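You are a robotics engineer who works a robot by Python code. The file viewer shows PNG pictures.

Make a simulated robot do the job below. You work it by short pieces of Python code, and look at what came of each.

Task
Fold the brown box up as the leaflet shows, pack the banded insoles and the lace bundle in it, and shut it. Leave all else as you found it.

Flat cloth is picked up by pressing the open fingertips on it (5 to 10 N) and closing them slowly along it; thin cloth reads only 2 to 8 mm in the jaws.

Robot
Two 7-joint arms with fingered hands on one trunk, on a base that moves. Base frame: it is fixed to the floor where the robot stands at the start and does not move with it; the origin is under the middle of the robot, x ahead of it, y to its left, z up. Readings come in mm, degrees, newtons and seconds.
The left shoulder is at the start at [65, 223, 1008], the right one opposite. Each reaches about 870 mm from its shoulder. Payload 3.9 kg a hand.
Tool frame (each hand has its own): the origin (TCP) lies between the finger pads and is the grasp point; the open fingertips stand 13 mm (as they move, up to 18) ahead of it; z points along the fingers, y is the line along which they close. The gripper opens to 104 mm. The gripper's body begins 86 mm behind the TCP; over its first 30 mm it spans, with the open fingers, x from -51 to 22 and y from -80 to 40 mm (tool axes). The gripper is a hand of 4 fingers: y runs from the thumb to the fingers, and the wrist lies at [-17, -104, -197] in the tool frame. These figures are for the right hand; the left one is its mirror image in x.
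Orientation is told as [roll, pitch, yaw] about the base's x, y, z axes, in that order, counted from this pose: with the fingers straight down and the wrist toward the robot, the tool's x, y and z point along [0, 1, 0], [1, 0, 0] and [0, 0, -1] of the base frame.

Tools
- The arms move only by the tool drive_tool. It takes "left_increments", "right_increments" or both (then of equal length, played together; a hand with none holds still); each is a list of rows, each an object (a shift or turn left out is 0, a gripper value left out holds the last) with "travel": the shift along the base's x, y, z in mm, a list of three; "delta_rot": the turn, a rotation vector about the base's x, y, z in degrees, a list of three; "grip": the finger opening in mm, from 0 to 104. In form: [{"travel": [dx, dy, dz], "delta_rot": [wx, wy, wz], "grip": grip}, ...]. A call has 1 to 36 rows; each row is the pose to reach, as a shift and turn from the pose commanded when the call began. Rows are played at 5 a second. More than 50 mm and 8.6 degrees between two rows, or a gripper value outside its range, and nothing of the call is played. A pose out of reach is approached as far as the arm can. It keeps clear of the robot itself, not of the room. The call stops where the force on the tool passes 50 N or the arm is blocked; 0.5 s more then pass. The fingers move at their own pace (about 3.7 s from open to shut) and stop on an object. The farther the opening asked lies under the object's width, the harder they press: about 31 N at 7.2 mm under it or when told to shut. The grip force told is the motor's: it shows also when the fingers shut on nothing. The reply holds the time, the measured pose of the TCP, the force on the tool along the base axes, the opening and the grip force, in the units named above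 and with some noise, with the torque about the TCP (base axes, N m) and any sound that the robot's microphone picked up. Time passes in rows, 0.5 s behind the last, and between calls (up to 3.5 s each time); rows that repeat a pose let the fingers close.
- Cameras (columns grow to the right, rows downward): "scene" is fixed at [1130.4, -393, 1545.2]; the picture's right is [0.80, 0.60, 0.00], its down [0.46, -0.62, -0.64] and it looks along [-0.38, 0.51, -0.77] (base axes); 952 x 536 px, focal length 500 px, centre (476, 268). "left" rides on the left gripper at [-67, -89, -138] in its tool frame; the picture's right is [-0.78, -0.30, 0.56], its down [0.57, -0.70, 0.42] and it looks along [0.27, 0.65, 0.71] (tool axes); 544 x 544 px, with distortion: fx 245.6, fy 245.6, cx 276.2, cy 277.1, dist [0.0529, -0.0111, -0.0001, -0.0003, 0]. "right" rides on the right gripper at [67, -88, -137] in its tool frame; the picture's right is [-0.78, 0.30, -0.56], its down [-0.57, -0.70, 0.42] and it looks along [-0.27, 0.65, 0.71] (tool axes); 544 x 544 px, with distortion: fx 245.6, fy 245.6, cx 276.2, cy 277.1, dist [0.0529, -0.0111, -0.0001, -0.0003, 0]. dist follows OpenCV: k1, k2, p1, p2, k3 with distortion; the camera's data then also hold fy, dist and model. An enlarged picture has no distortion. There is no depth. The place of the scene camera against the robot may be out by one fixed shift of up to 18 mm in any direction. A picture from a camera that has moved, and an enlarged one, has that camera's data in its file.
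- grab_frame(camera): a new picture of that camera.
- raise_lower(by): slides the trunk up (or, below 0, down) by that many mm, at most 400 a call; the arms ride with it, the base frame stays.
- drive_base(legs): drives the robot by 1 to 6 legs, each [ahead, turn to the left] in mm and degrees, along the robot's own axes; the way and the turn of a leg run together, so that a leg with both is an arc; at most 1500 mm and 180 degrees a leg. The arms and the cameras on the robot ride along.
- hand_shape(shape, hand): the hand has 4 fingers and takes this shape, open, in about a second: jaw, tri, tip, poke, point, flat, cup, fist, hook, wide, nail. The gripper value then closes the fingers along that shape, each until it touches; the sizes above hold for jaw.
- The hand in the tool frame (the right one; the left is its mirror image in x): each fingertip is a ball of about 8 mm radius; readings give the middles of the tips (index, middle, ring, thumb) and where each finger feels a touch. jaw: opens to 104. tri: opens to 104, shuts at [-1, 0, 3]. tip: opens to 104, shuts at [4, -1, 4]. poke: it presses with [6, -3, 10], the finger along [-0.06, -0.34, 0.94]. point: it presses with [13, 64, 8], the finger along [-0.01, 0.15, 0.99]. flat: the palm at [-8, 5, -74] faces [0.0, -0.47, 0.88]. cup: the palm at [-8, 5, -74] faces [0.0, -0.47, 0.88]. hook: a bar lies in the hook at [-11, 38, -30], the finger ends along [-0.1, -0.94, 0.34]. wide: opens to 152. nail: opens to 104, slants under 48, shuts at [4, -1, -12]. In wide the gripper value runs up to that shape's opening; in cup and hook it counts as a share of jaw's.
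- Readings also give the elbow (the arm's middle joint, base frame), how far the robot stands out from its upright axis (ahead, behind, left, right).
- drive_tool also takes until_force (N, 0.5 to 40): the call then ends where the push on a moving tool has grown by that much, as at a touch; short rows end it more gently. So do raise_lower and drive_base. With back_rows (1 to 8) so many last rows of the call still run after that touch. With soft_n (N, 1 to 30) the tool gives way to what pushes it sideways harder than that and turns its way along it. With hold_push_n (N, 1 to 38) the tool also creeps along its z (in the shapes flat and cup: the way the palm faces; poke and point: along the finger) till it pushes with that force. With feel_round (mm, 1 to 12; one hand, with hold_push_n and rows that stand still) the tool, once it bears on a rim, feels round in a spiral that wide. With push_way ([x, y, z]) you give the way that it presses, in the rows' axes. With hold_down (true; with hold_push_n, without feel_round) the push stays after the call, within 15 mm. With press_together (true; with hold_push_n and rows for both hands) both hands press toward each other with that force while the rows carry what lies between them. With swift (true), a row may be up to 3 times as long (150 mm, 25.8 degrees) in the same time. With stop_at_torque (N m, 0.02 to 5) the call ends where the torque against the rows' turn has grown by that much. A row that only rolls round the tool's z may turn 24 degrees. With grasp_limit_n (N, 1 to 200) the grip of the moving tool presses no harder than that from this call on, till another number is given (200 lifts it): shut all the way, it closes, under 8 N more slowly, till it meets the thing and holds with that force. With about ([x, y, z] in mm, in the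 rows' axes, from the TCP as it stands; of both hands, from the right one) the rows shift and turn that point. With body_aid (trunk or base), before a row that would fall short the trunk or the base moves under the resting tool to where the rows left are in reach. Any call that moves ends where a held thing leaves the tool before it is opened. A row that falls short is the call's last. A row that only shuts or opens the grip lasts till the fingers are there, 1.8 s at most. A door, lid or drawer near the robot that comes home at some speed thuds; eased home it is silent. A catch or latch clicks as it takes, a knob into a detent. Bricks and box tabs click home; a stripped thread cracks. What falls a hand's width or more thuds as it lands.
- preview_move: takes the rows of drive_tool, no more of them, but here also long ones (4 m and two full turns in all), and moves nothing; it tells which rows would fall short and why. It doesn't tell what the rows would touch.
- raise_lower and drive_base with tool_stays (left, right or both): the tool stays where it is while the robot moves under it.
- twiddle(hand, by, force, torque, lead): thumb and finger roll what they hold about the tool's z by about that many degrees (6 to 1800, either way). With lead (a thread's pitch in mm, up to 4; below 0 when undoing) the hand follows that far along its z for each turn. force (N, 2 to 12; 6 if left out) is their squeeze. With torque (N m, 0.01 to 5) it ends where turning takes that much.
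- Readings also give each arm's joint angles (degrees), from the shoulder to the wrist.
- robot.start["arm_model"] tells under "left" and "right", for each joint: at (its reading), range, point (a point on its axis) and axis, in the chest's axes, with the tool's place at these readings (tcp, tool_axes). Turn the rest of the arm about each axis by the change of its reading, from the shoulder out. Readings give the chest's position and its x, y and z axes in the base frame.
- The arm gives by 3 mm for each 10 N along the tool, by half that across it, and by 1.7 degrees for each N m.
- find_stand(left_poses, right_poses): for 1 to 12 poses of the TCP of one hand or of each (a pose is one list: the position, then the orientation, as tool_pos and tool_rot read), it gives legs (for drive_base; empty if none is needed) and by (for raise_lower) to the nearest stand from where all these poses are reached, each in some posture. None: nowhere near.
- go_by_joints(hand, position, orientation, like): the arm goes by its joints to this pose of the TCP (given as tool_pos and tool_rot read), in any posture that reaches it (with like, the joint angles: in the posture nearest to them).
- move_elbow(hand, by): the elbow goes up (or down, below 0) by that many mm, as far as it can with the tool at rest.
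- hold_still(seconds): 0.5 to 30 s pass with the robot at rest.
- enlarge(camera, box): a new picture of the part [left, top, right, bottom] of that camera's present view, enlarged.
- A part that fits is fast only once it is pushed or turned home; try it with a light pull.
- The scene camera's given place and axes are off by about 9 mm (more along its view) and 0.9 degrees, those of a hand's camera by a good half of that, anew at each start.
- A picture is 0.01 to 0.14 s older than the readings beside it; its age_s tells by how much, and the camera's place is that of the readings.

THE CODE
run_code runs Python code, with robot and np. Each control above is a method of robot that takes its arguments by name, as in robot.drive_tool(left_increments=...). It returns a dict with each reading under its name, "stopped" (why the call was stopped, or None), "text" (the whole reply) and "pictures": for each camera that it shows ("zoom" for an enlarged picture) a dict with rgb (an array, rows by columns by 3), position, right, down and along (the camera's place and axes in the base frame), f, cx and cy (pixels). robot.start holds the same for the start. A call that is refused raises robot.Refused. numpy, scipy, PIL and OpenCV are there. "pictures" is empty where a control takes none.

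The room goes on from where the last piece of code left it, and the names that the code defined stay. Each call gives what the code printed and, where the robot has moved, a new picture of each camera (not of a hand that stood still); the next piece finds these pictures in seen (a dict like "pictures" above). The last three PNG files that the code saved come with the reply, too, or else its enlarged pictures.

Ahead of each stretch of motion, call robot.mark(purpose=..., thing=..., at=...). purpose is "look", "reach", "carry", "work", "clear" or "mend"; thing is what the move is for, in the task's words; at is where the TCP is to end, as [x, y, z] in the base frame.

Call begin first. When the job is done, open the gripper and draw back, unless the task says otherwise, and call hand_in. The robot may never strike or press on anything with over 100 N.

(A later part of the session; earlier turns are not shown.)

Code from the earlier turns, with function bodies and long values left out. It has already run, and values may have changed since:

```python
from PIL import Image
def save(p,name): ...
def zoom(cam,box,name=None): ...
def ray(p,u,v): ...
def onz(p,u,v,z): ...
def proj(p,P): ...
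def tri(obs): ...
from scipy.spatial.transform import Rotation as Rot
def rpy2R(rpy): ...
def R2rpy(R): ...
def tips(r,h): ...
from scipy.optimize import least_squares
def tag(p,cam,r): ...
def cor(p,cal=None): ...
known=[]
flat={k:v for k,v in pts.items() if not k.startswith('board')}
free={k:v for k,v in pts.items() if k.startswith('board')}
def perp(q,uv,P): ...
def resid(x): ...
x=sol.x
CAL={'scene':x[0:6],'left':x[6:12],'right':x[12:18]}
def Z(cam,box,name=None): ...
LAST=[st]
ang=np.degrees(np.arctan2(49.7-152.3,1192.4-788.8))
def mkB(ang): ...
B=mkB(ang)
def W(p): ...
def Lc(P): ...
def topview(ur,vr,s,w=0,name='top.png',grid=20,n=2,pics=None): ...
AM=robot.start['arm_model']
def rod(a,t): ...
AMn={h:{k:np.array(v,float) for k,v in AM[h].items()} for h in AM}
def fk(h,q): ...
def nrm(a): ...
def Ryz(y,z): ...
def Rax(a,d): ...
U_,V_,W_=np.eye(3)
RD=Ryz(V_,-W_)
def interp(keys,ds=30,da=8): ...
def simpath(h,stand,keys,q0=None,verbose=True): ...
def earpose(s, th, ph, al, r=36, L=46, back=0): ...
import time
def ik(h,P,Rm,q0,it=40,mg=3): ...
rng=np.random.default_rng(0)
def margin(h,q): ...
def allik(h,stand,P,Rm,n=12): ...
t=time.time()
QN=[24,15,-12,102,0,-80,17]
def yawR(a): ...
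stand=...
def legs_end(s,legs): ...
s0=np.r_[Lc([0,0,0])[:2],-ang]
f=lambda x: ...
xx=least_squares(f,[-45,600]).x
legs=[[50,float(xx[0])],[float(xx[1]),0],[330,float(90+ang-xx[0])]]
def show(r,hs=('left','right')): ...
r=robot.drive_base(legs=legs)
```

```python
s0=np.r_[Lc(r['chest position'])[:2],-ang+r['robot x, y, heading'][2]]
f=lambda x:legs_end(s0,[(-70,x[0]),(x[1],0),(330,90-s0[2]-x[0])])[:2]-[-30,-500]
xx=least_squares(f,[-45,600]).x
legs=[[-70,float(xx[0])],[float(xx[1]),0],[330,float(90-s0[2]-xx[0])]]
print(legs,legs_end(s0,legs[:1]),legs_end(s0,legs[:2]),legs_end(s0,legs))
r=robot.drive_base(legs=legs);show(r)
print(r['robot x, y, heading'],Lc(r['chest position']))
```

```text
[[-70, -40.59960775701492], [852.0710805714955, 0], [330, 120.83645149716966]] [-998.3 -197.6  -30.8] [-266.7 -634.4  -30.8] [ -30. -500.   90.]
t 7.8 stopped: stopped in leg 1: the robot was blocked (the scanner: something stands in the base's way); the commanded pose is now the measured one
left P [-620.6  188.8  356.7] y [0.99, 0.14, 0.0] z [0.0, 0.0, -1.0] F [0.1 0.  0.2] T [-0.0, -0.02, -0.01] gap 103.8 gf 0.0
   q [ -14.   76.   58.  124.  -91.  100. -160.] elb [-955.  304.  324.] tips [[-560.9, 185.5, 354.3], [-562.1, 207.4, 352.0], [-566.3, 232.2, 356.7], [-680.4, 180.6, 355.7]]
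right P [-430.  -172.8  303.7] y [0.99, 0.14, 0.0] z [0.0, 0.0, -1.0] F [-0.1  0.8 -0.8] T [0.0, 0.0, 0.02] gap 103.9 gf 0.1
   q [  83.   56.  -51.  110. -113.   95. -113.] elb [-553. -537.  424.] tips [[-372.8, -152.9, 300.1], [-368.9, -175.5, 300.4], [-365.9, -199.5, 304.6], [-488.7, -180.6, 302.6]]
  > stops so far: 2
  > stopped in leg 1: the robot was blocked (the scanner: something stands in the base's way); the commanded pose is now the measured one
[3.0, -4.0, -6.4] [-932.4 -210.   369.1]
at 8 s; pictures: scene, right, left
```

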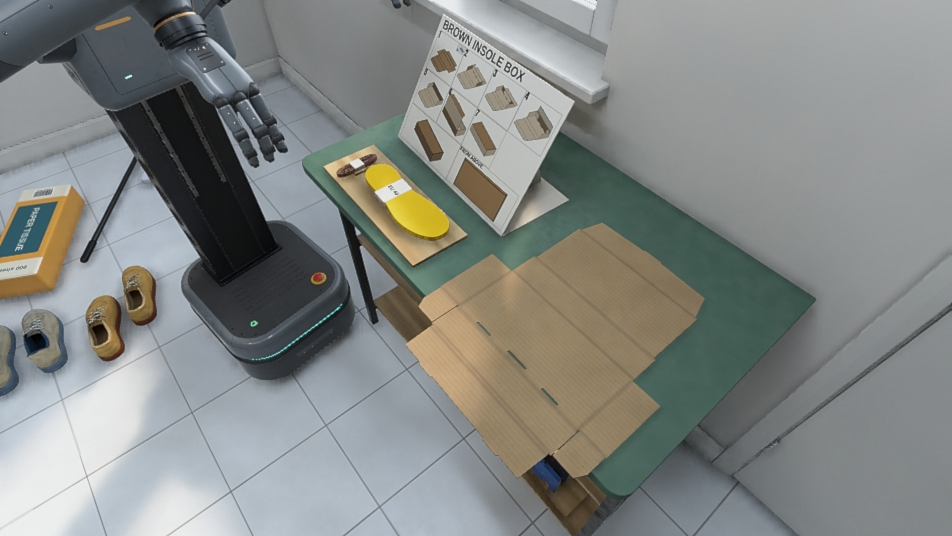

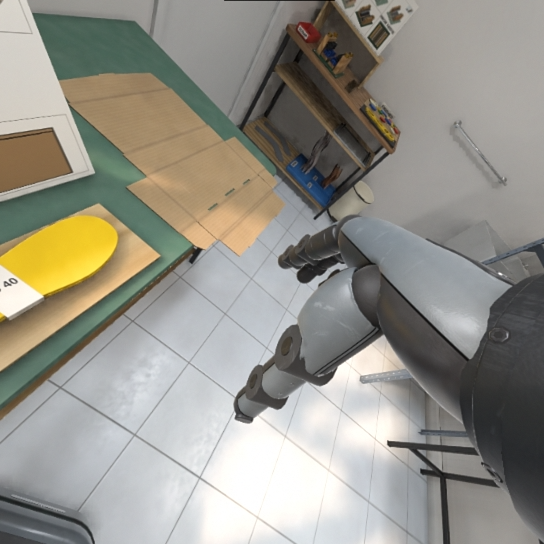

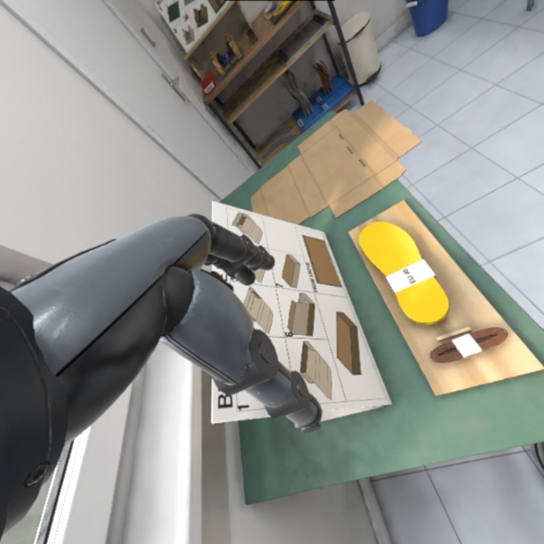

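```python
s0=np.r_[Lc(r['chest position'])[:2],-ang+r['robot x, y, heading'][2]]
mk=lambda x:[[-80,0],[0,float(x[0])],[float(x[1]),0],[330,float(90-s0[2]-x[0])]]
xx=least_squares(lambda x:legs_end(s0,mk(x))[:2]-[-30,-500],[-45,600]).x
legs=mk(xx)
print(legs,legs_end(s0,legs[:2]),legs_end(s0,legs[:3]),legs_end(s0,legs))
r=robot.drive_base(legs=legs);show(r)
print(r['robot x, y, heading'],Lc(r['chest position']))
```

```text
[[-80, 0], [0, -37.105305066351576], [854.5068680287679, 0], [330, 119.24214880650631]] [-1011.7  -220.9   -29.2] [-266.  -638.4  -29.2] [ -30. -500.   90.]
t 19.6 stopped: None
left P [-379.7 -131.1  358.2] y [0.01, 1.0, -0.0] z [-0.0, -0.0, -1.0] F [-0.1  0.1  0.3] T [-0.02, 0.04, 0.0] gap 103.8 gf 0.0
   q [ -14.   76.   58.  124.  -91.  100. -160.] elb [-543. -446.  326.] tips [[-367.6, -72.6, 355.7], [-389.4, -70.6, 353.4], [-414.5, -71.0, 358.1], [-380.4, -191.5, 357.3]]
right P [  5.3   4.7 303.5] y [0.01, 1.0, -0.0] z [-0.0, -0.0, -1.0] F [-0.4  0.3  0. ] T [-0.01, 0.01, 0.02] gap 103.9 gf 0.1
   q [  83.   56.  -51.  110. -113.   95. -113.] elb [ 349. -173.  426.] tips [[-5.9, 64.2, 299.8], [17.1, 64.6, 300.1], [41.2, 64.1, 304.3], [4.4, -54.5, 302.5]]
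  > stops so far: 2
  > cut short: leg 4
[803.4, -501.0, 75.1] [ -33.2 -499.5  370.6]
at 20 s; pictures: scene, right, left
```

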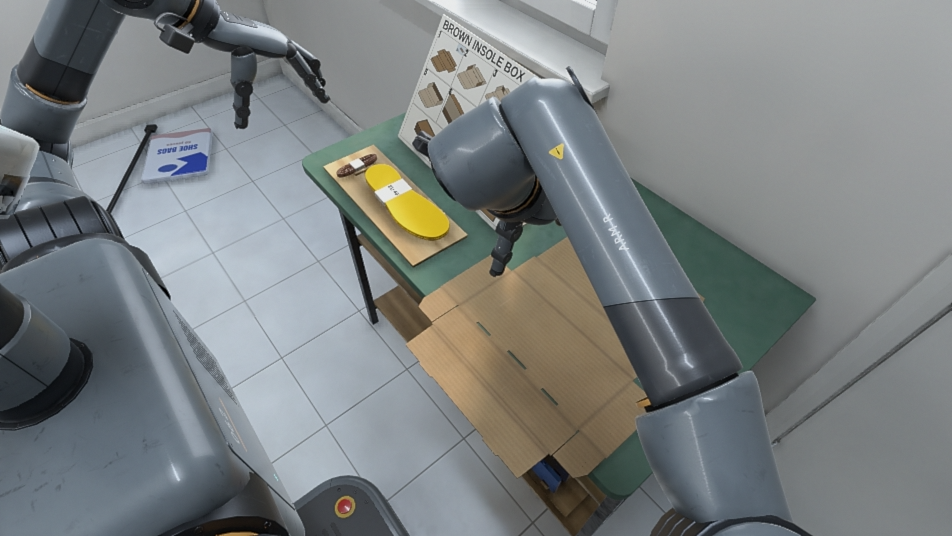

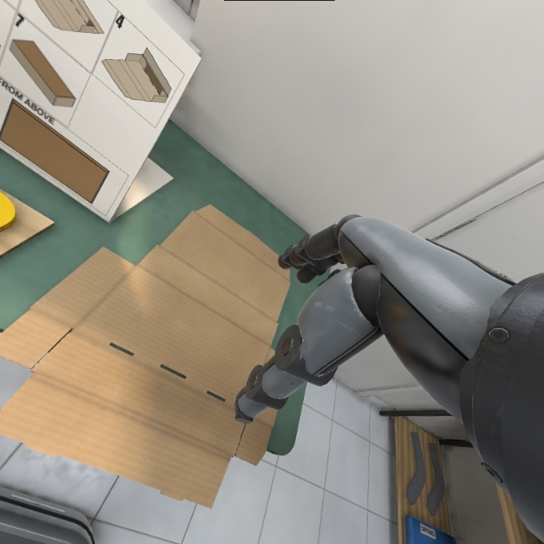

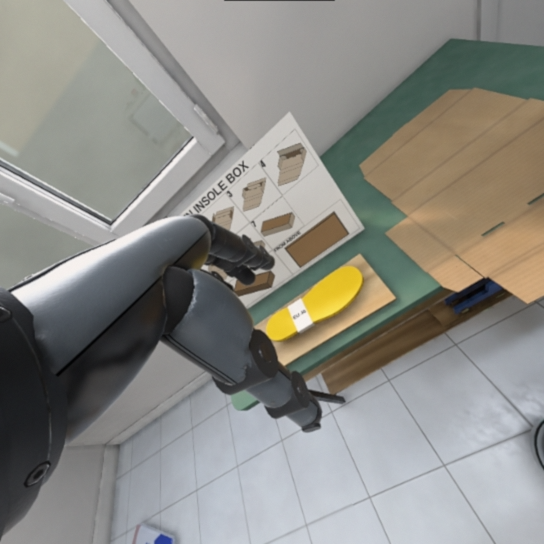

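```python
r1=r
zr2=Z('right',[0,200,320,520]);zL2=Z('left',[340,90,544,310])
a=topview((-230,230),(-140,220),2,pics=[zr2],name='a.png');b=topview((-230,230),(-140,220),2,pics=[zL2],name='a.png')
Image.fromarray(np.hstack([a,b])).save('a.png')
zgl=Z('left',[250,230,400,380],'b.png')
zh5=Z('scene',[140,0,350,140],'c.png')
print(proj(cor(zh5),tips(r,'left')))
```

```text
[[774.2 373.2]
 [753.  352.1]
 [718.6 314. ]
 [457.9 469.2]]
at 20 s; pictures: a.png, b.png, c.png
```

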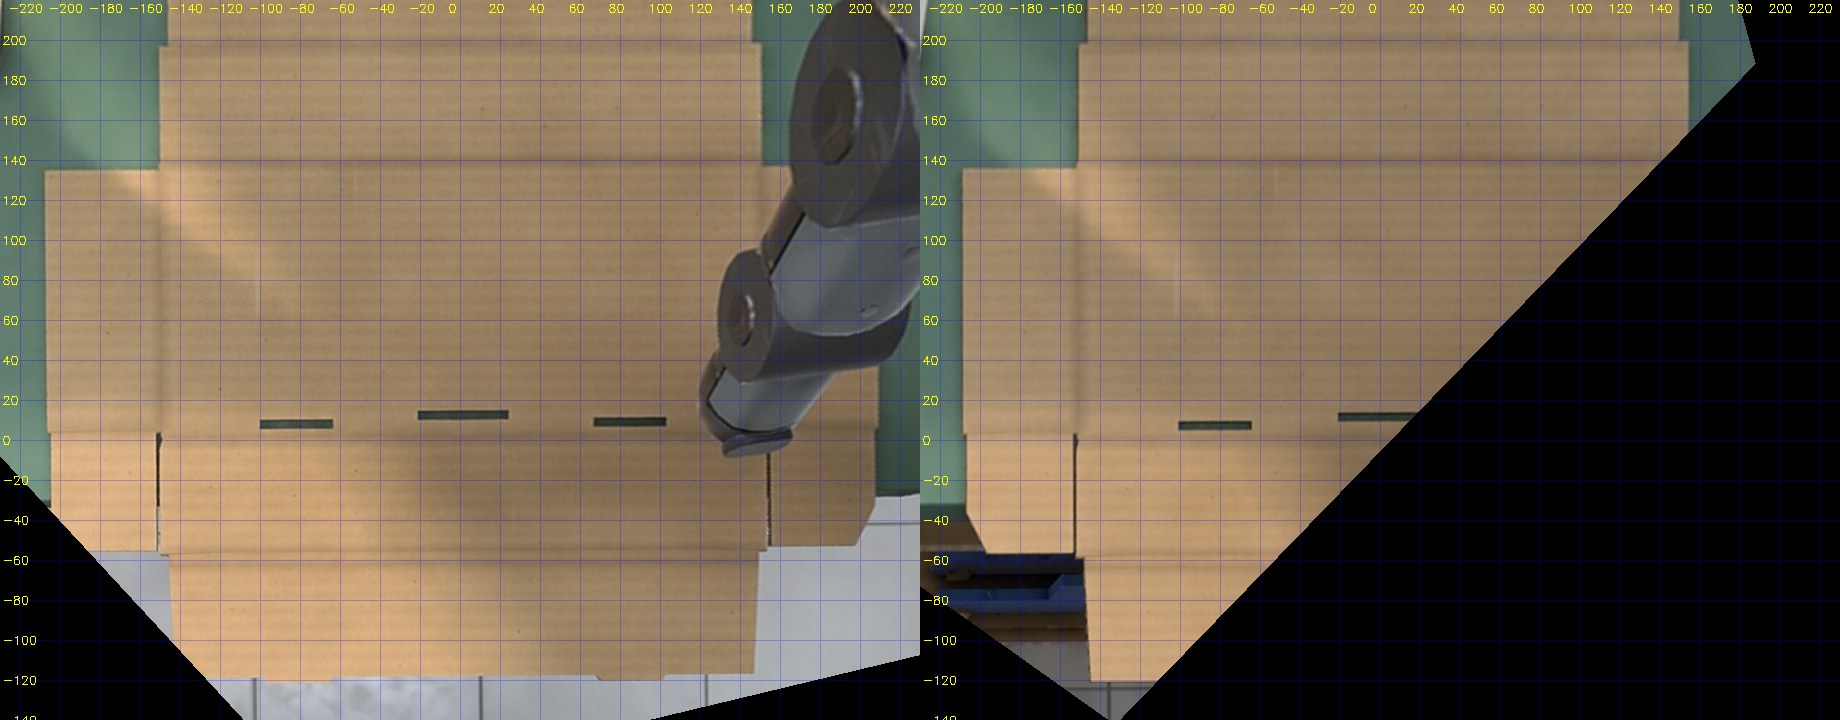

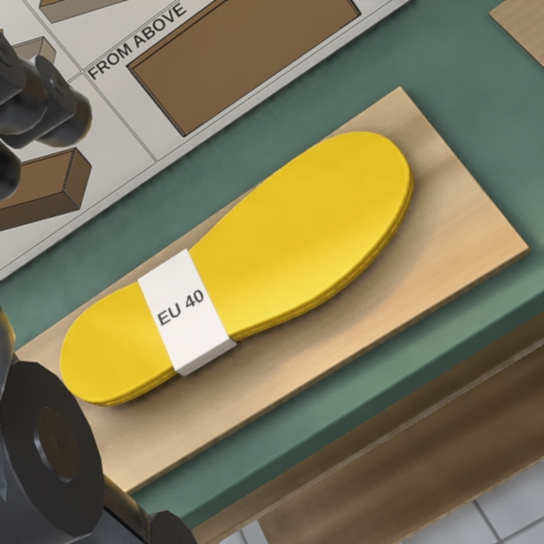

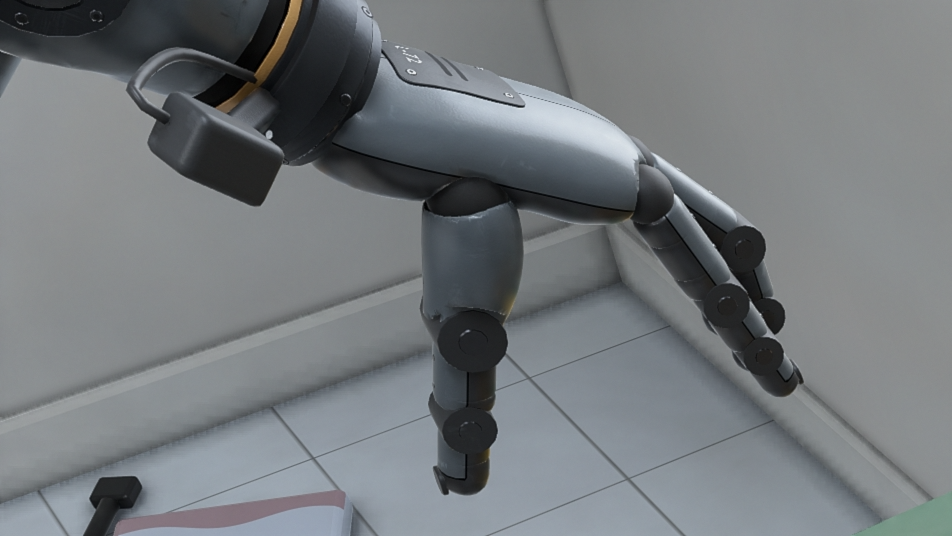

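```python
flat['innerL']=free.pop('innerL');flat['innerR']=free.pop('innerR')
for p,d in((zr2,dict(sideL_back=(-207.5,135),slotL=(-81.75,8),slotM=(1.5,12.5),slotR=(85,9),cutL=(-150.5,3.5),backL=(-150.5,197),backR=(150.5,198.5),innerR=(147,-118))),
           (zL2,dict(sideL_back=(-208.5,135.5),slotL=(-82.5,7.25),cutL=(-152,3),backL=(-150.5,198),backR=(154,199.5),innerL=(-144.5,-121)))):
    for k,(u,v) in d.items(): flat[k].append((p,*proj(cor(p),W([u,v,0]))[0]))
for P,uv in zip(tips(r1,'left')[[0,3]],[(778,376),(464,470)]): known.append((P,zh5,uv,1.5))
def refit():
    global CAL,x
    sol=least_squares(resid,x);x=sol.x; CAL={'scene':x[0:6],'left':x[6:12],'right':x[12:18]}
    print({k:np.round(v,2).tolist() for k,v in CAL.items()},x[18],sol.cost)
refit()
PP={k:tri([(cor(p),u,v) for p,u,v in o]) for k,o in flat.items()}
for k,(P,e) in PP.items(): print(k,Lc(P),np.round(e,1))
def toolpt(p,uv,r,h,xx):
    Rm=rpy2R(r[h+'_tool_rot']);o,d=ray(cor(p),*uv);o=(o-r[h+'_tool_pos'])@Rm;d=d@Rm;return o+d*(xx-o[0])/d[0]
for n,uv,xx in[('mcp',(650,192),-10),('pip',(726,305),-20),('dip',(764,356),-20),('tip',(778,376),-11),('mpip',(744,248),2),('mdip',(768,314),2),('cmc',(468,205),-5),('tmcp',(473,341),-12),('tip_',(470,431),-10),('ttip',(464,470),0),('pipedge',(748,305),-20),('tmcpedge',(507,341),-12),('tipedge',(497,431),-10),('back',(590,115),0),('palm',(590,222),-10),('cam',(215,145),-75),('camlow',(260,206),-75)]:
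    print(n,toolpt(zh5,uv,r1,'left',xx))
def standof(r):
    ax=np.array(r['chest axes'])[0]@B;return (*Lc(r['chest position']),np.degrees(np.arctan2(ax[1],ax[0])))
stand=standof(r);print(stand)
def jpath(h,q0,q1,stand,n=10):
    C=np.array(stand[:3]);Rc=Rax(W_,stand[3])
    for t in np.linspace(0,1,n+1):
        p,R,ps,_=fk(h,np.array(q0)*(1-t)+np.array(q1)*t);print('  tcp',np.round(C+Rc@p),'wr',np.round(C+Rc@ps[5]),'el',np.round(C+Rc@ps[3]))
qL=simpath('left',stand,[((-70,60,120),yawR(-50))],q0=QN);jpath('left',r['left_joint angles'],qL,stand)
qR=simpath('right',stand,[((250,-130,30),earpose(1,15,0,45)[1])],q0=[0,4,26,77,134,-84,-111]);jpath('right',r['right_joint angles'],qR,stand)
```

```text
{'scene': [17.8, -7.9, -14.92, 0.14, -0.69, -0.02], 'left': [-0.54, -2.88, -3.18, 0.15, 0.15, 0.18], 'right': [1.07, -7.28, -7.62, 0.45, 0.36, -0.34]} 762.8800148394654 26.32399819414375
sideL_back [-209.4  133.9    0.1] [1.  0.4 0.7 0.3 1.2]
sideL_in [-152.8  135.    -1.1] [0.6 0.  0.6]
sideR_back [209.  135.1  -0.3] [0.5 1.3 1.1]
slotL [-83.9   6.8   0.4] [0.7 0.6 0.4 0.8 0.1]
slotM [ 0.1 11.5 -0.3] [0.2 0.6 0.5 0.2]
slotR [84.   7.8 -0.8] [0.7 1.1 1.1 0.5]
cutL [-152.7    2.    -0.4] [0.9 0.2 0.3 0.5 0.9]
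earL [-197.9  -55.7    0.1] [0.3 0.5 0.2]
lidR [145.2 324.5   0.6] [0.1 0.1]
tuckR [127.6 374.9   0.3] [0.2 0.2]
backR [149.4 197.8   0.1] [0.2 0.7 1.2 0.5 1.8]
backL [-152.4  195.8    0.6] [0.6 0.6 0.5 0.2 1.1]
cutR [153.    2.9  -0.2] [0.8 1.1 0.6]
innerL [-145.3 -120.7   -0.2] [0.3 0.7 0.7]
innerR [ 146.2 -119.    -0.6] [0.6 0.4 0.4]
mcp [-10.   31.3 -77.5]
pip [-20.   43.6 -35.8]
dip [-20.   52.7 -12. ]
tip [-11.   59.4   3.3]
mpip [  2.   63.4 -41.3]
mdip [  2.   66.3 -13.9]
cmc [ -5.  -27.  -89.2]
tmcp [-12.  -42.5 -49.2]
tip_ [-10.  -54.  -17.8]
ttip [  0.  -59.1   1.5]
pipedge [-20.   51.6 -33. ]
tmcpedge [-12.  -31.9 -45.3]
tipedge [-10.  -45.4 -14.3]
back [   0.    22.  -102.8]
palm [-10.    8.4 -74.1]
cam [ -75.  -100.3 -158.1]
camlow [ -75.   -96.3 -139.9]
(np.float64(-33.1655981310557), np.float64(-499.46760966113646), np.float64(370.5999999999999), np.float64(89.36532437542937))
l [-70.  60. 120.] q [ 30.  24. -27. 113.  42. -85.   1.] err 0 0 max 0 elb [-343. -247.  155.] wr [-161.    6.  317.]
  tcp [-379. -132.  359.] wr [-397. -236.  555.] el [-542. -444.  325.]
  tcp [-297. -102.  393.] wr [-415. -223.  538.] el [-536. -433.  296.]
  tcp [-248.  -86.  467.] wr [-430. -205.  517.] el [-527. -419.  268.]
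  tcp [-255.  -69.  551.] wr [-440. -180.  494.] el [-514. -401.  242.]
  tcp [-311.  -31.  603.] wr [-441. -150.  467.] el [-499. -381.  218.]
  tcp [-377.   34.  594.] wr [-431. -115.  438.] el [-479. -359.  198.]
  tcp [-409.  114.  521.] wr [-406.  -78.  408.] el [-457. -336.  181.]
  tcp [-378.  178.  406.] wr [-365.  -43.  379.] el [-432. -312.  168.]
  tcp [-287.  196.  283.] wr [-309.  -15.  354.] el [-404. -289.  160.]
  tcp [-171.  153.  183.] wr [-240.    3.  333.] el [-374. -267.  155.]
  tcp [-70.  60. 120.] wr [-161.    6.  317.] el [-343. -247.  155.]
r [ 250. -130.   30.] q [ -21.    5.   33.   96.  132.  -94. -108.] err 0 0 max 0 elb [ 228. -521.   96.] wr [ 423. -257.  -32.]
  tcp [  5.   5. 304.] wr [  21. -100.  501.] el [ 347. -173.  426.]
  tcp [-102.  -81.  335.] wr [ 36. -96. 510.] el [ 343. -167.  375.]
  tcp [-138. -121.  457.] wr [ 72. -73. 514.] el [ 338. -172.  322.]
  tcp [-77. -66. 587.] wr [126. -36. 498.] el [ 333. -189.  269.]
  tcp [ 60.  64. 622.] wr [190.   1. 452.] el [ 327. -216.  219.]
  tcp [208. 191. 518.] wr [256.  24. 377.] el [ 318. -253.  175.]
  tcp [300. 241. 318.] wr [315.  22. 281.] el [ 307. -298.  138.]
  tcp [313. 199. 122.] wr [361. -12. 178.] el [ 293. -350.  111.]
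  tcp [274. 100.   8.] wr [392. -74.  85.] el [ 275. -407.   94.]
  tcp [242. -14. -10.] wr [ 411. -158.   13.] el [ 254. -464.   89.]
  tcp [ 250. -130.   30.] wr [ 423. -257.  -32.] el [ 228. -521.   96.]
at 20 s; pictures: none, as the robot has not moved
```

```python
O=W([0,2.2,0]);ang+=0.25;B=mkB(ang);stand=standof(r)
def jdev(h,q0,q1,stand,n=20):
    C=np.array(stand[:3]);Rc=Rax(W_,stand[3])
    P=np.array([C+Rc@fk(h,np.array(q0)*(1-t)+np.array(q1)*t)[0] for t in np.linspace(0,1,n+1)])
    d=nrm(P[-1]-P[0]);s=np.clip((P-P[0])@d,0,np.linalg.norm(P[-1]-P[0]));dev=np.linalg.norm(P-P[0]-np.outer(s,d),axis=1).max()
    print('    dev %.0f len %.0f'%(dev,np.linalg.norm(np.diff(P,axis=0),axis=1).sum()),'min',P.min(0),'max',P.max(0))
for P,yaw in[((-80,40,150),-50),((-80,40,110),-30),((-80,0,110),0)]:
    q=simpath('left',stand,[(P,yawR(yaw))],q0=QN);jdev('left',r['left_joint angles'],q,stand)
for P,th in[((240,-90,120),60),((240,-90,120),90),((250,-110,120),20),((250,-110,100),0)]:
    q=simpath('right',stand,[(P,earpose(1,th,0,45)[1])],q0=[0,4,26,77,134,-84,-111]);jdev('right',r['right_joint angles'],q,stand)
```

```text
l [-80.  40. 150.] q [ 31.  29. -27. 119.  46. -87.   6.] err 0 0 max 0 elb [-367. -245.  168.] wr [-171.  -14.  347.]
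    dev 298 len 1157 min [-387.  -132.5  150. ] max [-80.  177.5 624.8]
l [-80.  40. 110.] q [ 23.  19. -29. 118.  21. -89.  17.] err 0 0 max 0 elb [-324. -283.  125.] wr [-147.  -42.  307.]
    dev 267 len 1088 min [-396.8 -132.5  110. ] max [-80.  162.2 575.6]
l [-80.   0. 110.] q [  14.    2.  -34.  120.  -14. -100.   34.] err 0 0 max 0 elb [-244. -335.   95.] wr [ -97. -104.  307.]
    dev 228 len 977 min [-403.7 -132.5  110. ] max [-80.  115.4 519.9]
r [240. -90. 120.] q [-25.  21.  28. 134. 104. -74. -98.] err 0 0 max 0 elb [ 300. -545.  124.] wr [ 406. -217.  198.]
    dev 328 len 1406 min [-131.5 -170.5  120. ] max [293.2 131.5 626.5]
r [240. -90. 120.] q [ -63.   91.   40.  141.  117.  -19. -100.] err 10 2 max 10 elb [ 469. -503.  418.] wr [ 355. -207.  266.]
    dev 270 len 1037 min [ -42.6 -145.2  116.6] max [290.   60.3 526.1]
r [ 250. -110.  120.] q [-21.   5.  36. 114. 128. -86. -95.] err 0 0 max 0 elb [ 225. -524.   95.] wr [ 428. -237.   73.]
    dev 351 len 1585 min [-139.8 -153.3   99.6] max [302.9 195.4 650.8]
r [ 250. -110.  100.] q [-18.  -2.  38. 102. 136. -90. -93.] err 0 0 max 0 elb [ 192. -504.   88.] wr [ 401. -237.   -4.]
    dev 360 len 1664 min [-143.1 -142.9   67.1] max [291.5 229.  652. ]
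at 20 s; pictures: none, as the robot has not moved
```

```python
CMD={}
def meas(r,h): return Lc(r[h+'_tool_pos']),B.T@rpy2R(r[h+'_tool_rot'])
def sync(r,hs=('left','right')):
    for h in hs: CMD[h]=meas(r,h)
sync(r)
def gbj(h,P,Rm,like):
    rr=robot.go_by_joints(hand=h,position=W(P).tolist(),orientation=R2rpy(B@Rm).tolist(),like=[float(a) for a in like])
    CMD[h]=(np.array(P,float),Rm) if not rr['stopped'] else meas(rr,h)
    return rr
robot.mark(purpose='reach',thing='brown box floor',at=W([-80,70,12]).tolist())
q=simpath('left',stand,[((-85,40,110),yawR(-15))],q0=QN)
try:
    r=gbj('left',(-85,40,110),yawR(-15),q);show(r,('left',))
    r=robot.hand_shape(shape='tri',hand='left');show(r,('left',));print(r['left_fingertips'])
except robot.Refused as e: print('refused',e)
```

```text
l [-85.  40. 110.] q [ 21.  13. -30. 117.   7. -93.  27.] err 0 0 max 0 elb [-295. -294.  114.] wr [-128.  -57.  307.]
t 24.2 stopped: None
left P [-84.6  39.4 110.6] y [0.26, 0.97, -0.0] z [-0.0, -0.0, -1.0] F [-0.6  0.4  1. ] T [-0.0, -0.02, 0.03] gap 103.8 gf 0.1
   q [ 22.  14. -31. 118.   8. -93.  29.] elb [-298. -290.  116.] tips [[-58.2, 92.9, 108.1], [-78.9, 100.4, 105.8], [-103.3, 106.2, 110.6], [-100.3, -19.0, 109.7]]
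  > stops so far: 2
t 25.1 stopped: None
left P [-84.9  39.7 110.4] y [0.26, 0.97, 0.0] z [-0.0, 0.0, -1.0] F [ 0.1  0.8 -0.1] T [-0.03, -0.01, -0.01] gap 103.9 gf 0.1
   q [ 22.  14. -31. 118.   8. -93.  29.] elb [-302. -289.  115.] tips [[-58.5, 93.3, 108.0], [-79.2, 100.7, 105.7], [-115.4, 40.7, 160.8], [-100.6, -18.6, 109.4]]
  > stops so far: 2
[[-11.5, 58.6, 2.4], [10.4, 60.4, 4.7], [29.9, -7.0, -50.3], [0.0, -60.4, 1.0]]
at 25 s; pictures: scene, left
```

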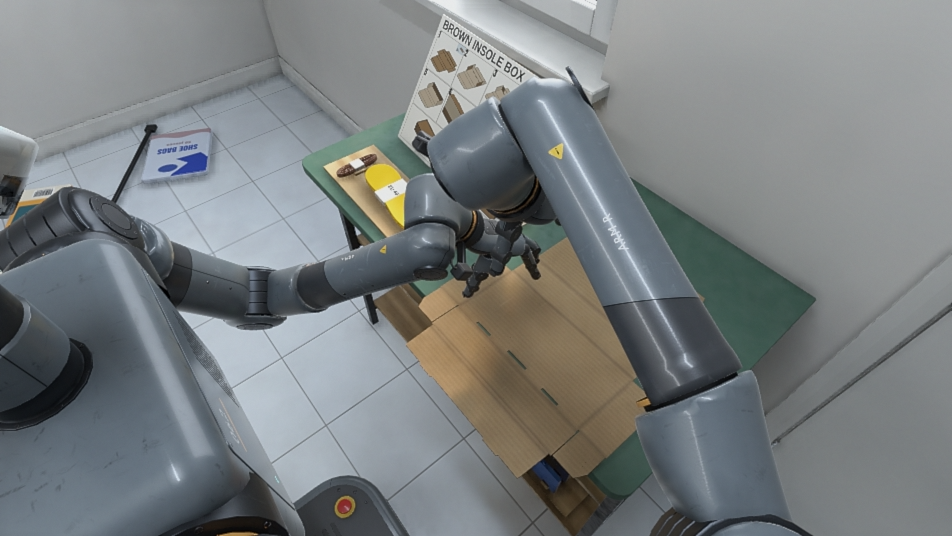

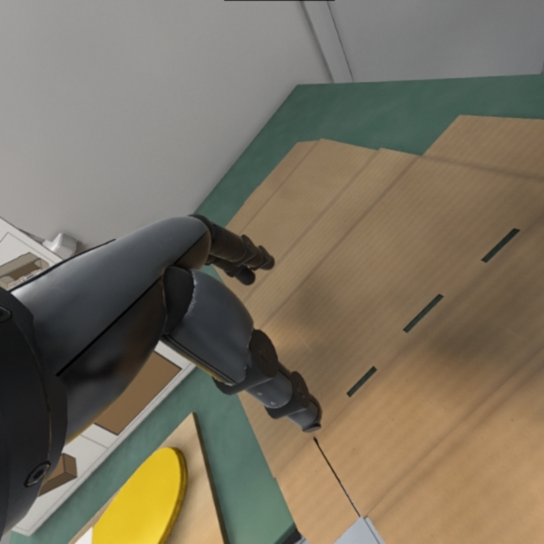

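```python
from scipy.interpolate import CubicSpline,PchipInterpolator
from scipy.spatial.transform import Slerp
def dense(keys,smooth=True,m=30):
    P=np.array([k[0] for k in keys],float);Rs=Rot.from_matrix(np.array([k[1] for k in keys]))
    d=np.maximum(np.linalg.norm(np.diff(P,axis=0),axis=1)/40,np.degrees((Rs[1:]*Rs[:-1].inv()).magnitude())/8)+1e-3
    t=np.r_[0,np.cumsum(d)];tt=np.linspace(0,t[-1],m*len(keys))
    PP_=PchipInterpolator(t,P)(tt) if smooth and len(keys)>2 else np.stack([np.interp(tt,t,P[:,i]) for i in range(3)],1)
    return PP_,Slerp(t,Rs)(tt)
def path(h,keys,ds=35,da=7.5,n=None,smooth=True,start=None):
    P,Rs=dense([start or CMD[h]]+list(keys),smooth)
    c=np.r_[0,np.cumsum(np.maximum(np.linalg.norm(np.diff(P,axis=0),axis=1)/ds,np.degrees((Rs[1:]*Rs[:-1].inv()).magnitude())/da)+1e-9)]
    n=n or int(np.ceil(c[-1]+1.0))
    wts=np.ones(n)
    if n>2: wts[0]=wts[-1]=0.5
    s=np.minimum(np.cumsum(wts)/wts.sum()*c[-1],c[-1]);sl=Slerp(c,Rs)
    return [(np.array([np.interp(a,c,P[:,i]) for i in range(3)]),sl(a).as_matrix()) for a in s]
def rows(h,poses,grip=None):
    P0,R0_=CMD[h];out=[]
    for i,(P,Rm) in enumerate(poses):
        d={'travel':(B@(np.array(P)-P0)).round(2).tolist(),'delta_rot':(B@Rot.from_matrix(Rm@R0_.T).as_rotvec(degrees=True)).round(3).tolist()}
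        if grip is not None:
            g=grip[min(i,len(grip)-1)] if hasattr(grip,'__len__') else grip
            if g is not None: d['grip']=float(g)
        out.append(d)
    return out
def _kw(L,R,gL,gR):
    kw={};n=max(len(L or []),len(R or []))
    if L: kw['left_increments']=rows('left',list(L)+[L[-1]]*(n-len(L)),gL)
    if R: kw['right_increments']=rows('right',list(R)+[R[-1]]*(n-len(R)),gR)
    return kw
def go(L=None,R=None,gL=None,gR=None,quiet=False,**k):
    rr=robot.drive_tool(**_kw(L,R,gL,gR),**k)
    for h,p in(('left',L),('right',R)):
        if p:
            CMD[h]=(np.array(p[-1][0],float),p[-1][1])
            if rr['stopped'] or 'hold_push_n' in k or 'soft_n' in k: CMD[h]=meas(rr,h)
    LAST[0]=rr
    if not quiet: show(rr)
    return rr
def prev(L=None,R=None):
    print(robot.preview_move(**_kw(L,R,None,None))['text'])
zc1=Z('left',[0,0,544,544])
r=go(L=path('left',[((-80,70,24),yawR(-40))],ds=20,da=5,n=10),gL=36)
robot.mark(purpose='work',thing='hold the brown box floor down',at=W([-80,70,12]).tolist())
r=go(L=path('left',[((-80,70,6),yawR(-40))],n=6),until_force=3)
```

```text
t 27.5 stopped: None
left P [-81.1  69.6  23.7] y [0.64, 0.77, -0.0] z [-0.0, -0.0, -1.0] F [ 0.3 -1.5 -1.3] T [-0.01, -0.02, 0.02] gap 35.5 gf 0.1
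   q [ 22.  19. -30. 105.  27. -74.   3.] elb [-326. -290.  120.] tips [[-57.5, 83.6, 19.0], [-73.2, 96.4, 19.6], [-108.5, 83.0, 76.9], [-98.2, 49.1, 20.6]]
right P [  5.    2.6 303.4] y [0.02, 1.0, -0.0] z [-0.0, -0.0, -1.0] F [-0.2 -0.9 -0.1] T [0.0, 0.03, -0.01] gap 103.9 gf 0.1
   q [  83.   56.  -51.  110. -113.   95. -113.] elb [ 344. -177.  426.] tips [[-6.0, 62.2, 299.7], [17.0, 62.6, 300.0], [41.1, 61.9, 304.2], [3.7, -56.5, 302.4]]
  > left joints allow a turn about the tool's z of: [190.0, -90.0]
  > stops so far: 2
t 29.2 stopped: stopped in row 6 (left hand): the force on the tool changed by as much as was asked; the commanded pose now lies on the row's line, as far along as the tool got
left P [-80.2  70.8  12.4] y [0.64, 0.77, 0.0] z [0.0, 0.0, -1.0] F [0.2 0.7 1.1] T [0.0, -0.02, 0.02] gap 36.0 gf 0.1
   q [ 21.  19. -31. 104.  27. -72.   3.] elb [-328. -293.  121.] tips [[-56.5, 84.8, 7.7], [-72.3, 97.6, 8.3], [-107.6, 84.0, 65.6], [-97.2, 50.2, 9.3]]
right P [  5.    2.4 303.4] y [0.02, 1.0, -0.0] z [-0.0, -0.0, -1.0] F [0.  0.2 0.6] T [-0.01, 0.01, 0.0] gap 103.9 gf 0.1
   q [  83.   56.  -51.  110. -113.   95. -113.] elb [ 346. -178.  425.] tips [[-5.9, 61.9, 299.7], [17.1, 62.3, 300.0], [41.2, 61.6, 304.2], [3.8, -56.8, 302.4]]
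  > left_touch: [[-13.9, 27.1, 13.4], -, -, -]
  > left joints allow a turn about the tool's z of: [180.0, -80.0]
  > stops so far: 2
  > stopped in row 6 (left hand): the force on the tool changed by as much as was asked; the commanded pose now lies on the row's line, as far along as the tool got
at 29 s; pictures: scene, left, 047_zoom.png
```

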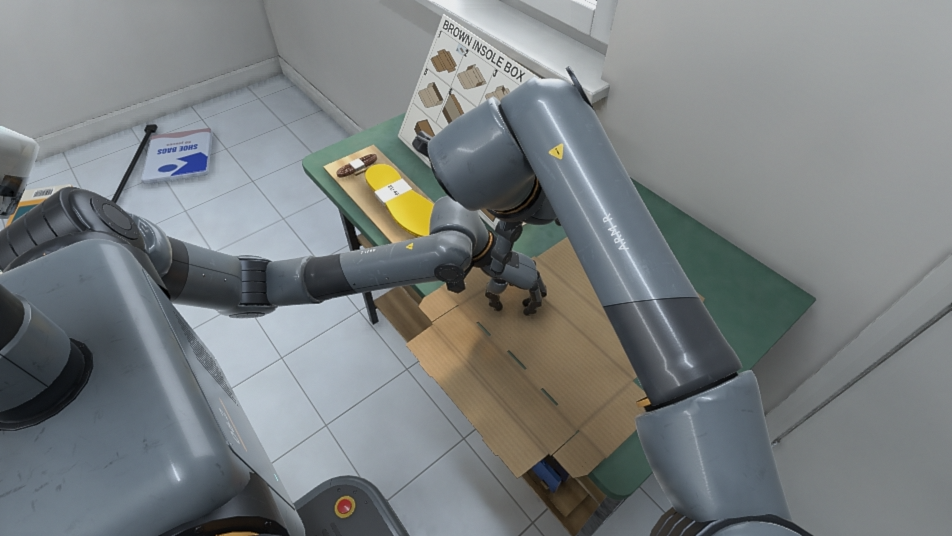

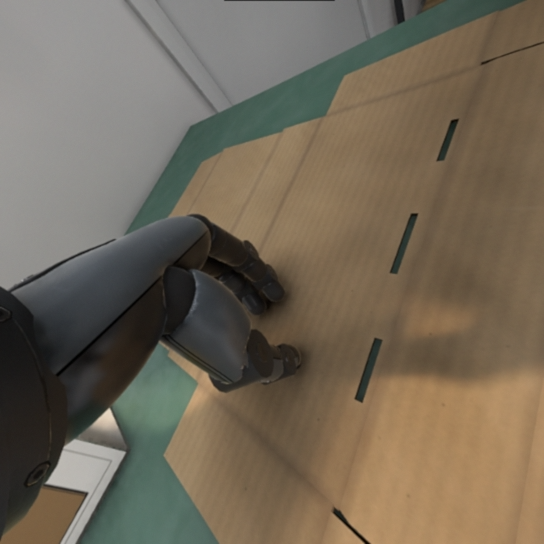

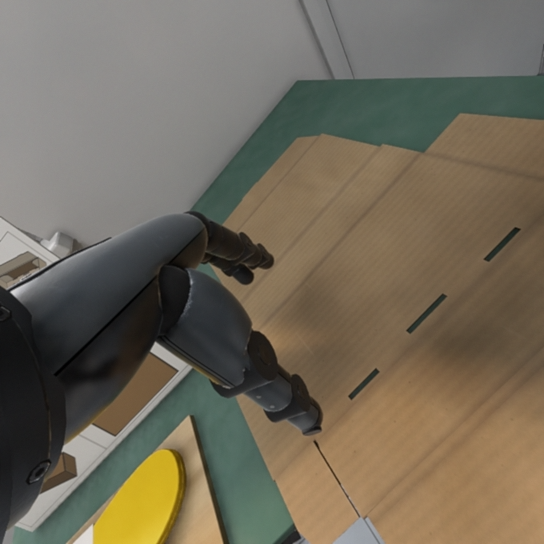

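```python
r=go(L=[CMD['left']]*4,hold_push_n=18,hold_down=True,quiet=True);show(r,('left',))
def earpose(s,th,ph,al,r=37,L=47,back=0,off=0):
    H=np.array([s*151.5,1,-2.0])
    Rw=Rax(V_,-s*th);Re=Rax(U_,-ph)
    Rm=Rw@Re@Ryz(W_,[-s*np.sin(np.radians(al)),np.cos(np.radians(al)),0])
    return H+Rw@Re@np.array([s*r,-L,0])-(back+3)*Rm[:,2]+off*Rm[:,1],Rm
stand=standof(r)
robot.mark(purpose='reach',thing='right ear of the brown box',at=W(earpose(1,0,0,30)[0]).tolist())
tg=((235,-110,90),earpose(1,45,0,30)[1])
q=simpath('right',stand,[tg],q0=[0,4,26,77,134,-84,-111]);jdev('right',r['right_joint angles'],q,stand)
simpath('right',stand,[earpose(1,0,0,30,back=40),earpose(1,0,0,30),earpose(1,60,0,30),earpose(1,90,0,30),earpose(1,120,0,30),earpose(1,90,0,45),earpose(1,90,60,65),earpose(1,90,115,75)],q0=q)
try:
    r=gbj('right',*tg,q);show(r)
except robot.Refused as e: print('refused',e)
```

```text
t 30.1 stopped: None
left P [-80.   70.9  12.2] y [0.64, 0.77, 0.0] z [-0.0, 0.0, -1.0] F [-0.8  0.5 17.2] T [-0.36, 0.24, -0.03] gap 36.1 gf 0.1
   q [ 21.  19. -31. 103.  27. -72.   3.] elb [-328. -293.  123.] tips [[-56.4, 85.0, 7.5], [-72.1, 97.8, 8.2], [-107.3, 84.0, 65.5], [-97.0, 50.4, 9.1]]
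  > left_mean force: [-0.33, 0.35, 11.78]
  > left_still pressing with: 18
  > left_touch: [[-14.5, 26.1, 13.2], -, -, [-2.8, -29.9, 12.4]]
  > right_mean force: [0.09, -0.12, -0.01]
  > left joints allow a turn about the tool's z of: [180.0, -80.0]
  > stops so far: 2
r [ 235. -110.   90.] q [ -32.    3.   29.  127.  115.  -75. -118.] err 0 0 max 0 elb [ 208. -574.  113.] wr [ 389. -272.   96.]
    dev 318 len 1488 min [-139.1 -177.9   82.1] max [288.7 147.  615. ]
r [210. -83.  -2.] q [ -17.   -7.   32.   85.  135.  -87. -119.] err 0 0 max 0 elb [ 169. -495.   86.] wr [ 323. -245. -106.]
r [190. -49.  -2.] q [ -12.   -7.   30.   83.  133.  -84. -121.] err 0 0 max 0 elb [ 167. -473.   83.] wr [ 303. -210. -106.]
r [171. -49.  31.] q [ -27.    8.   10.  125.   95.  -59. -125.] err 0 0 max 0 elb [ 228. -550.  105.] wr [ 318. -210.   77.]
r [152. -49.  36.] q [ -29.   17.   -8.  138.   52.  -50. -111.] err 0 0 max 0 elb [ 261. -560.  116.] wr [ 256. -210.  149.]
r [132. -49.  31.] q [ -24.   17.  -28.  136.    4.  -58. -100.] err 0 0 max 0 elb [ 253. -539.  105.] wr [ 166. -210.  181.]
r [152. -48.  37.] q [-20.  16.  -6. 137.  47. -68. -94.] err 0 0 max 0 elb [ 261. -515.  100.] wr [ 256. -175.  188.]
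r [110. -23.  38.] q [ -8.   2. -30. 124. -19. -76. -15.] err 0 0 max 0 elb [ 184. -452.   81.] wr [ 103. -147.  223.]
r [108.  21.  38.] q [ 12.  -5. -27. 100. -37. -98.  40.] err 0 0 max 0 elb [ 147. -353.   95.] wr [ 33. -59. 232.]
t 36.6 stopped: None
left P [-81.4  69.3  11.8] y [0.64, 0.77, -0.0] z [-0.0, -0.0, -1.0] F [-1.1  0.2 18. ] T [-0.4, 0.28, -0.02] gap 36.0 gf 0.9
   q [ 21.  19. -31. 103.  27. -72.   3.] elb [-328. -291.  117.] tips [[-59.9, 80.9, 9.5], [-75.1, 94.7, 9.5], [-108.4, 83.5, 69.2], [-98.6, 49.5, 10.8]]
right P [ 235.4 -110.7   90.1] y [-0.7, -0.0, 0.71] z [-0.36, 0.87, -0.35] F [ 0.4  0.1 -0.2] T [-0.02, -0.0, -0.02] gap 104.0 gf 0.1
   q [ -37.   21.   22.  125.  129.  -61. -126.] elb [ 289. -601.  149.] tips [[184.9, -113.7, 123.7], [198.7, -102.5, 138.4], [215.1, -94.0, 154.4], [276.5, -109.8, 47.5]]
  > left_still pressing with: 18
  > left_touch: [[-12.5, 23.8, 11.9], -, -, [-2.9, -28.3, 11.0]]
  > stops so far: 2
at 37 s; pictures: scene, right
```

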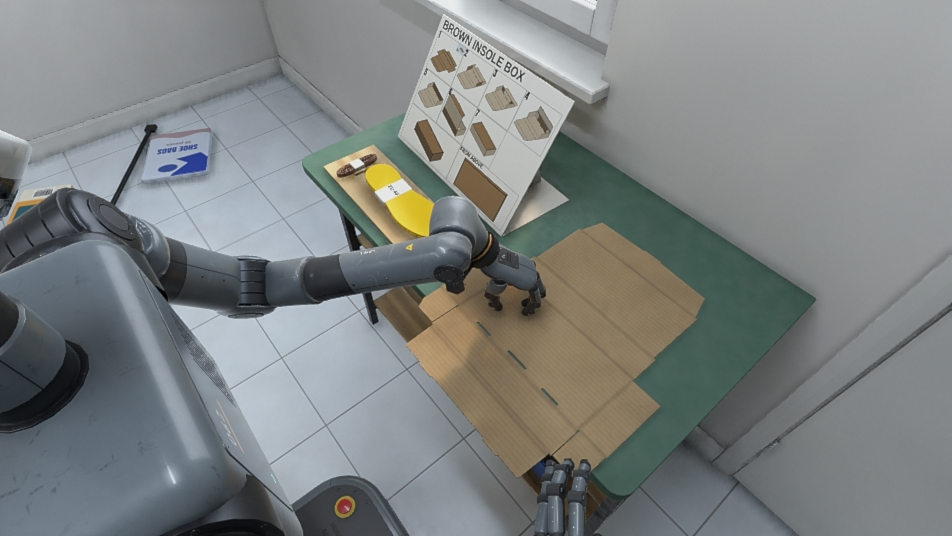

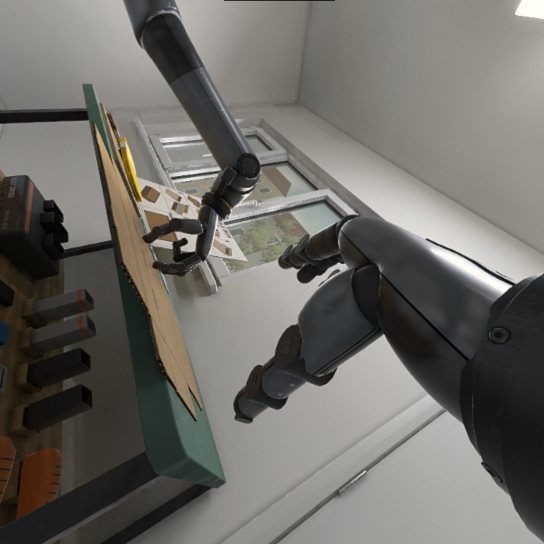

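```python
_=topview((-230,270),(-140,160),3,name='top.png')
p1=path('right',[earpose(1,8,0,30,back=42),earpose(1,0,0,30,back=15),earpose(1,0,0,30)],ds=22,da=7)
print(len(p1))
prev(R=p1+[earpose(1,t,0,30) for t in range(10,121,10)]+[earpose(1,90,0,45),earpose(1,90,30,55),earpose(1,90,60,65),earpose(1,90,90,70),earpose(1,90,115,75)])
```

```text
9
every row is in reach
right fingertips at the last pose, as now bent (base frame): [[1097.0, 22.0, 795.0], [1116.0, 9.0, 800.0], [1133.0, -5.0, 810.0], [1031.0, -77.0, 800.0]]
at 37 s; pictures: scene, top.png
```

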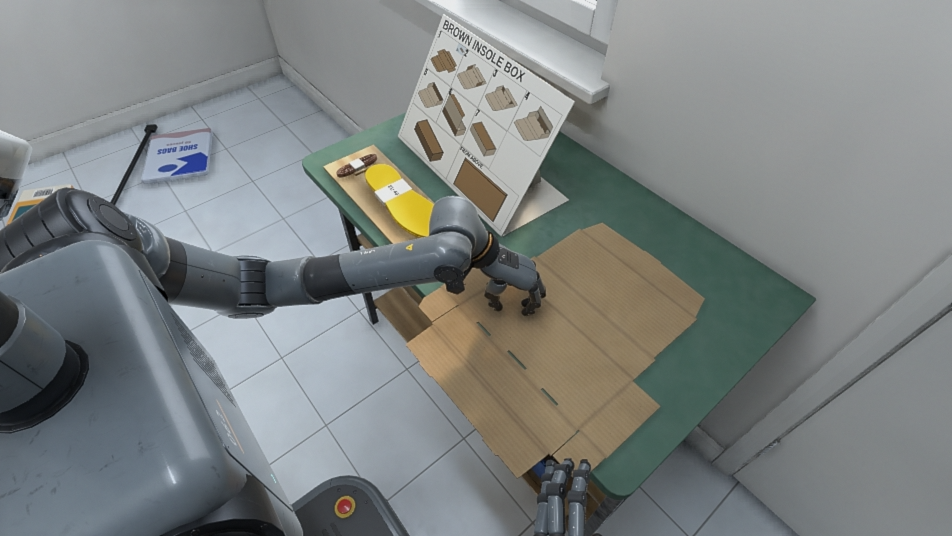

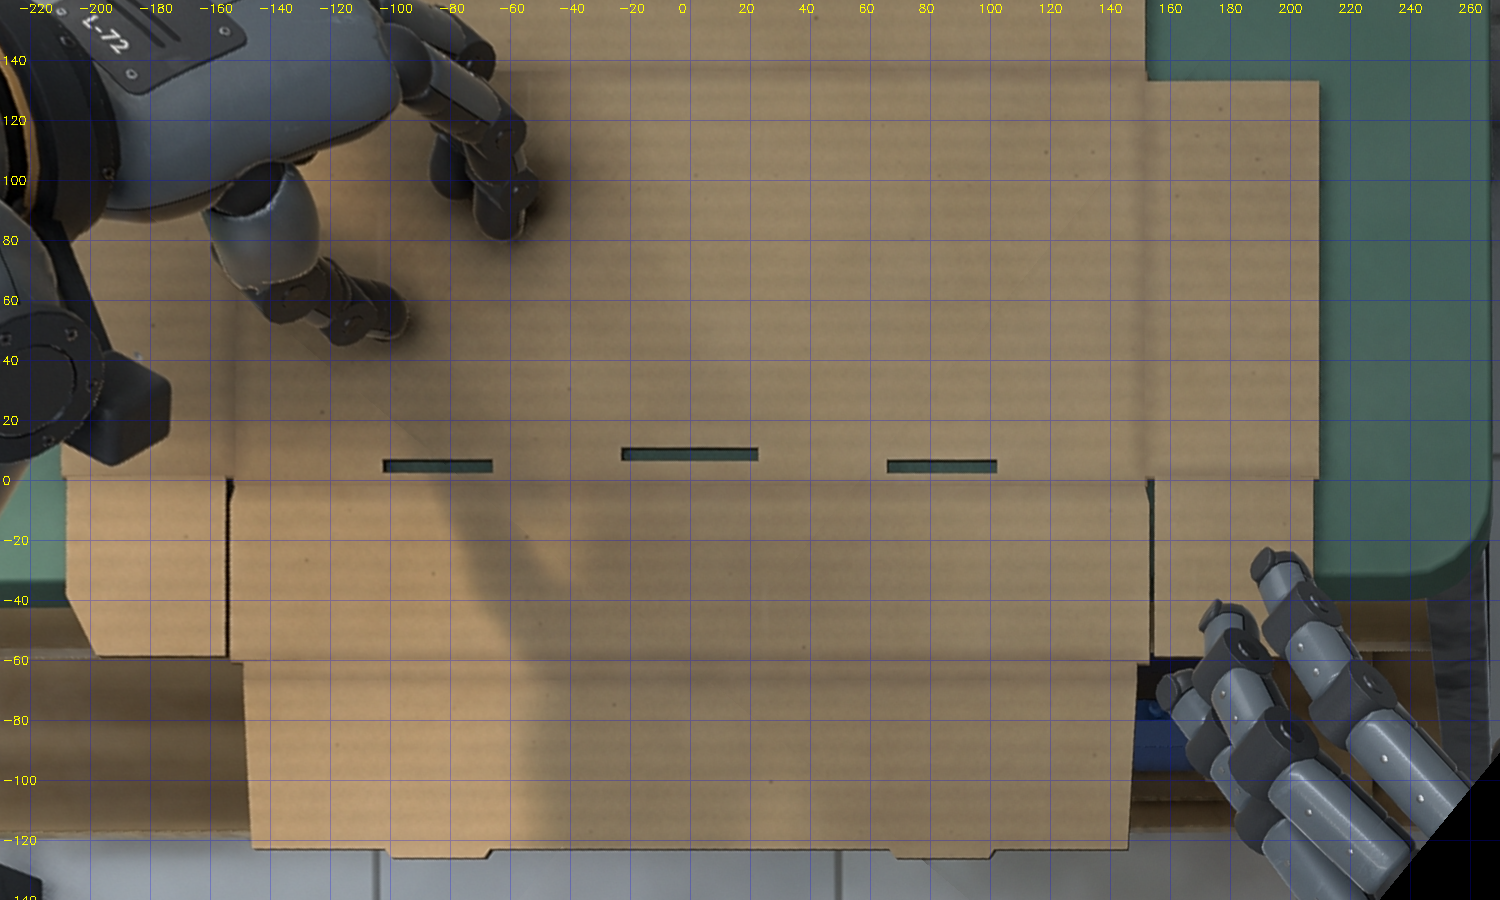

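```python
r=robot.hand_shape(shape='tri',hand='right')
p1=path('right',[earpose(1,8,0,30,back=42),earpose(1,0,0,30,back=15),earpose(1,0,0,30)],n=12)
r=go(R=p1,gR=18)
z=Z('right',[150,200,400,450],'a.png');z=Z('scene',[500,410,660,536],'b.png')
```

```text
t 40.3 stopped: None
left P [-81.   69.6  12.3] y [0.64, 0.77, -0.0] z [-0.0, -0.0, -1.0] F [-1.2 -1.5 18.1] T [-0.39, 0.14, -0.08] gap 34.6 gf 0.8
   q [ 21.  19. -31. 103.  27. -72.   3.] elb [-326. -293.  119.] tips [[-59.3, 80.8, 7.7], [-72.9, 95.2, 8.5], [-108.1, 83.4, 67.8], [-98.2, 50.2, 9.1]]
right P [189.7 -46.7  -1.7] y [0.0, 0.0, 1.0] z [-0.51, 0.86, -0.0] F [-0.6  0.6 -0.2] T [0.02, -0.01, -0.02] gap 17.6 gf 0.2
   q [ -15.    4.   17.   80.  148.  -79. -129.] elb [ 218. -488.   85.] tips [[180.2, -47.3, 15.7], [197.0, -37.4, 14.9], [242.9, -78.3, -9.0], [188.3, -43.9, -19.8]]
  > left_still pressing with: 18
  > left_touch: [[-13.3, 23.6, 13.2], -, -, [-2.7, -30.2, 12.8]]
  > right joints allow a turn about the tool's z of: [130.0, -80.0]
  > stops so far: 2
at 40 s; pictures: scene, right, a.png, b.png
```

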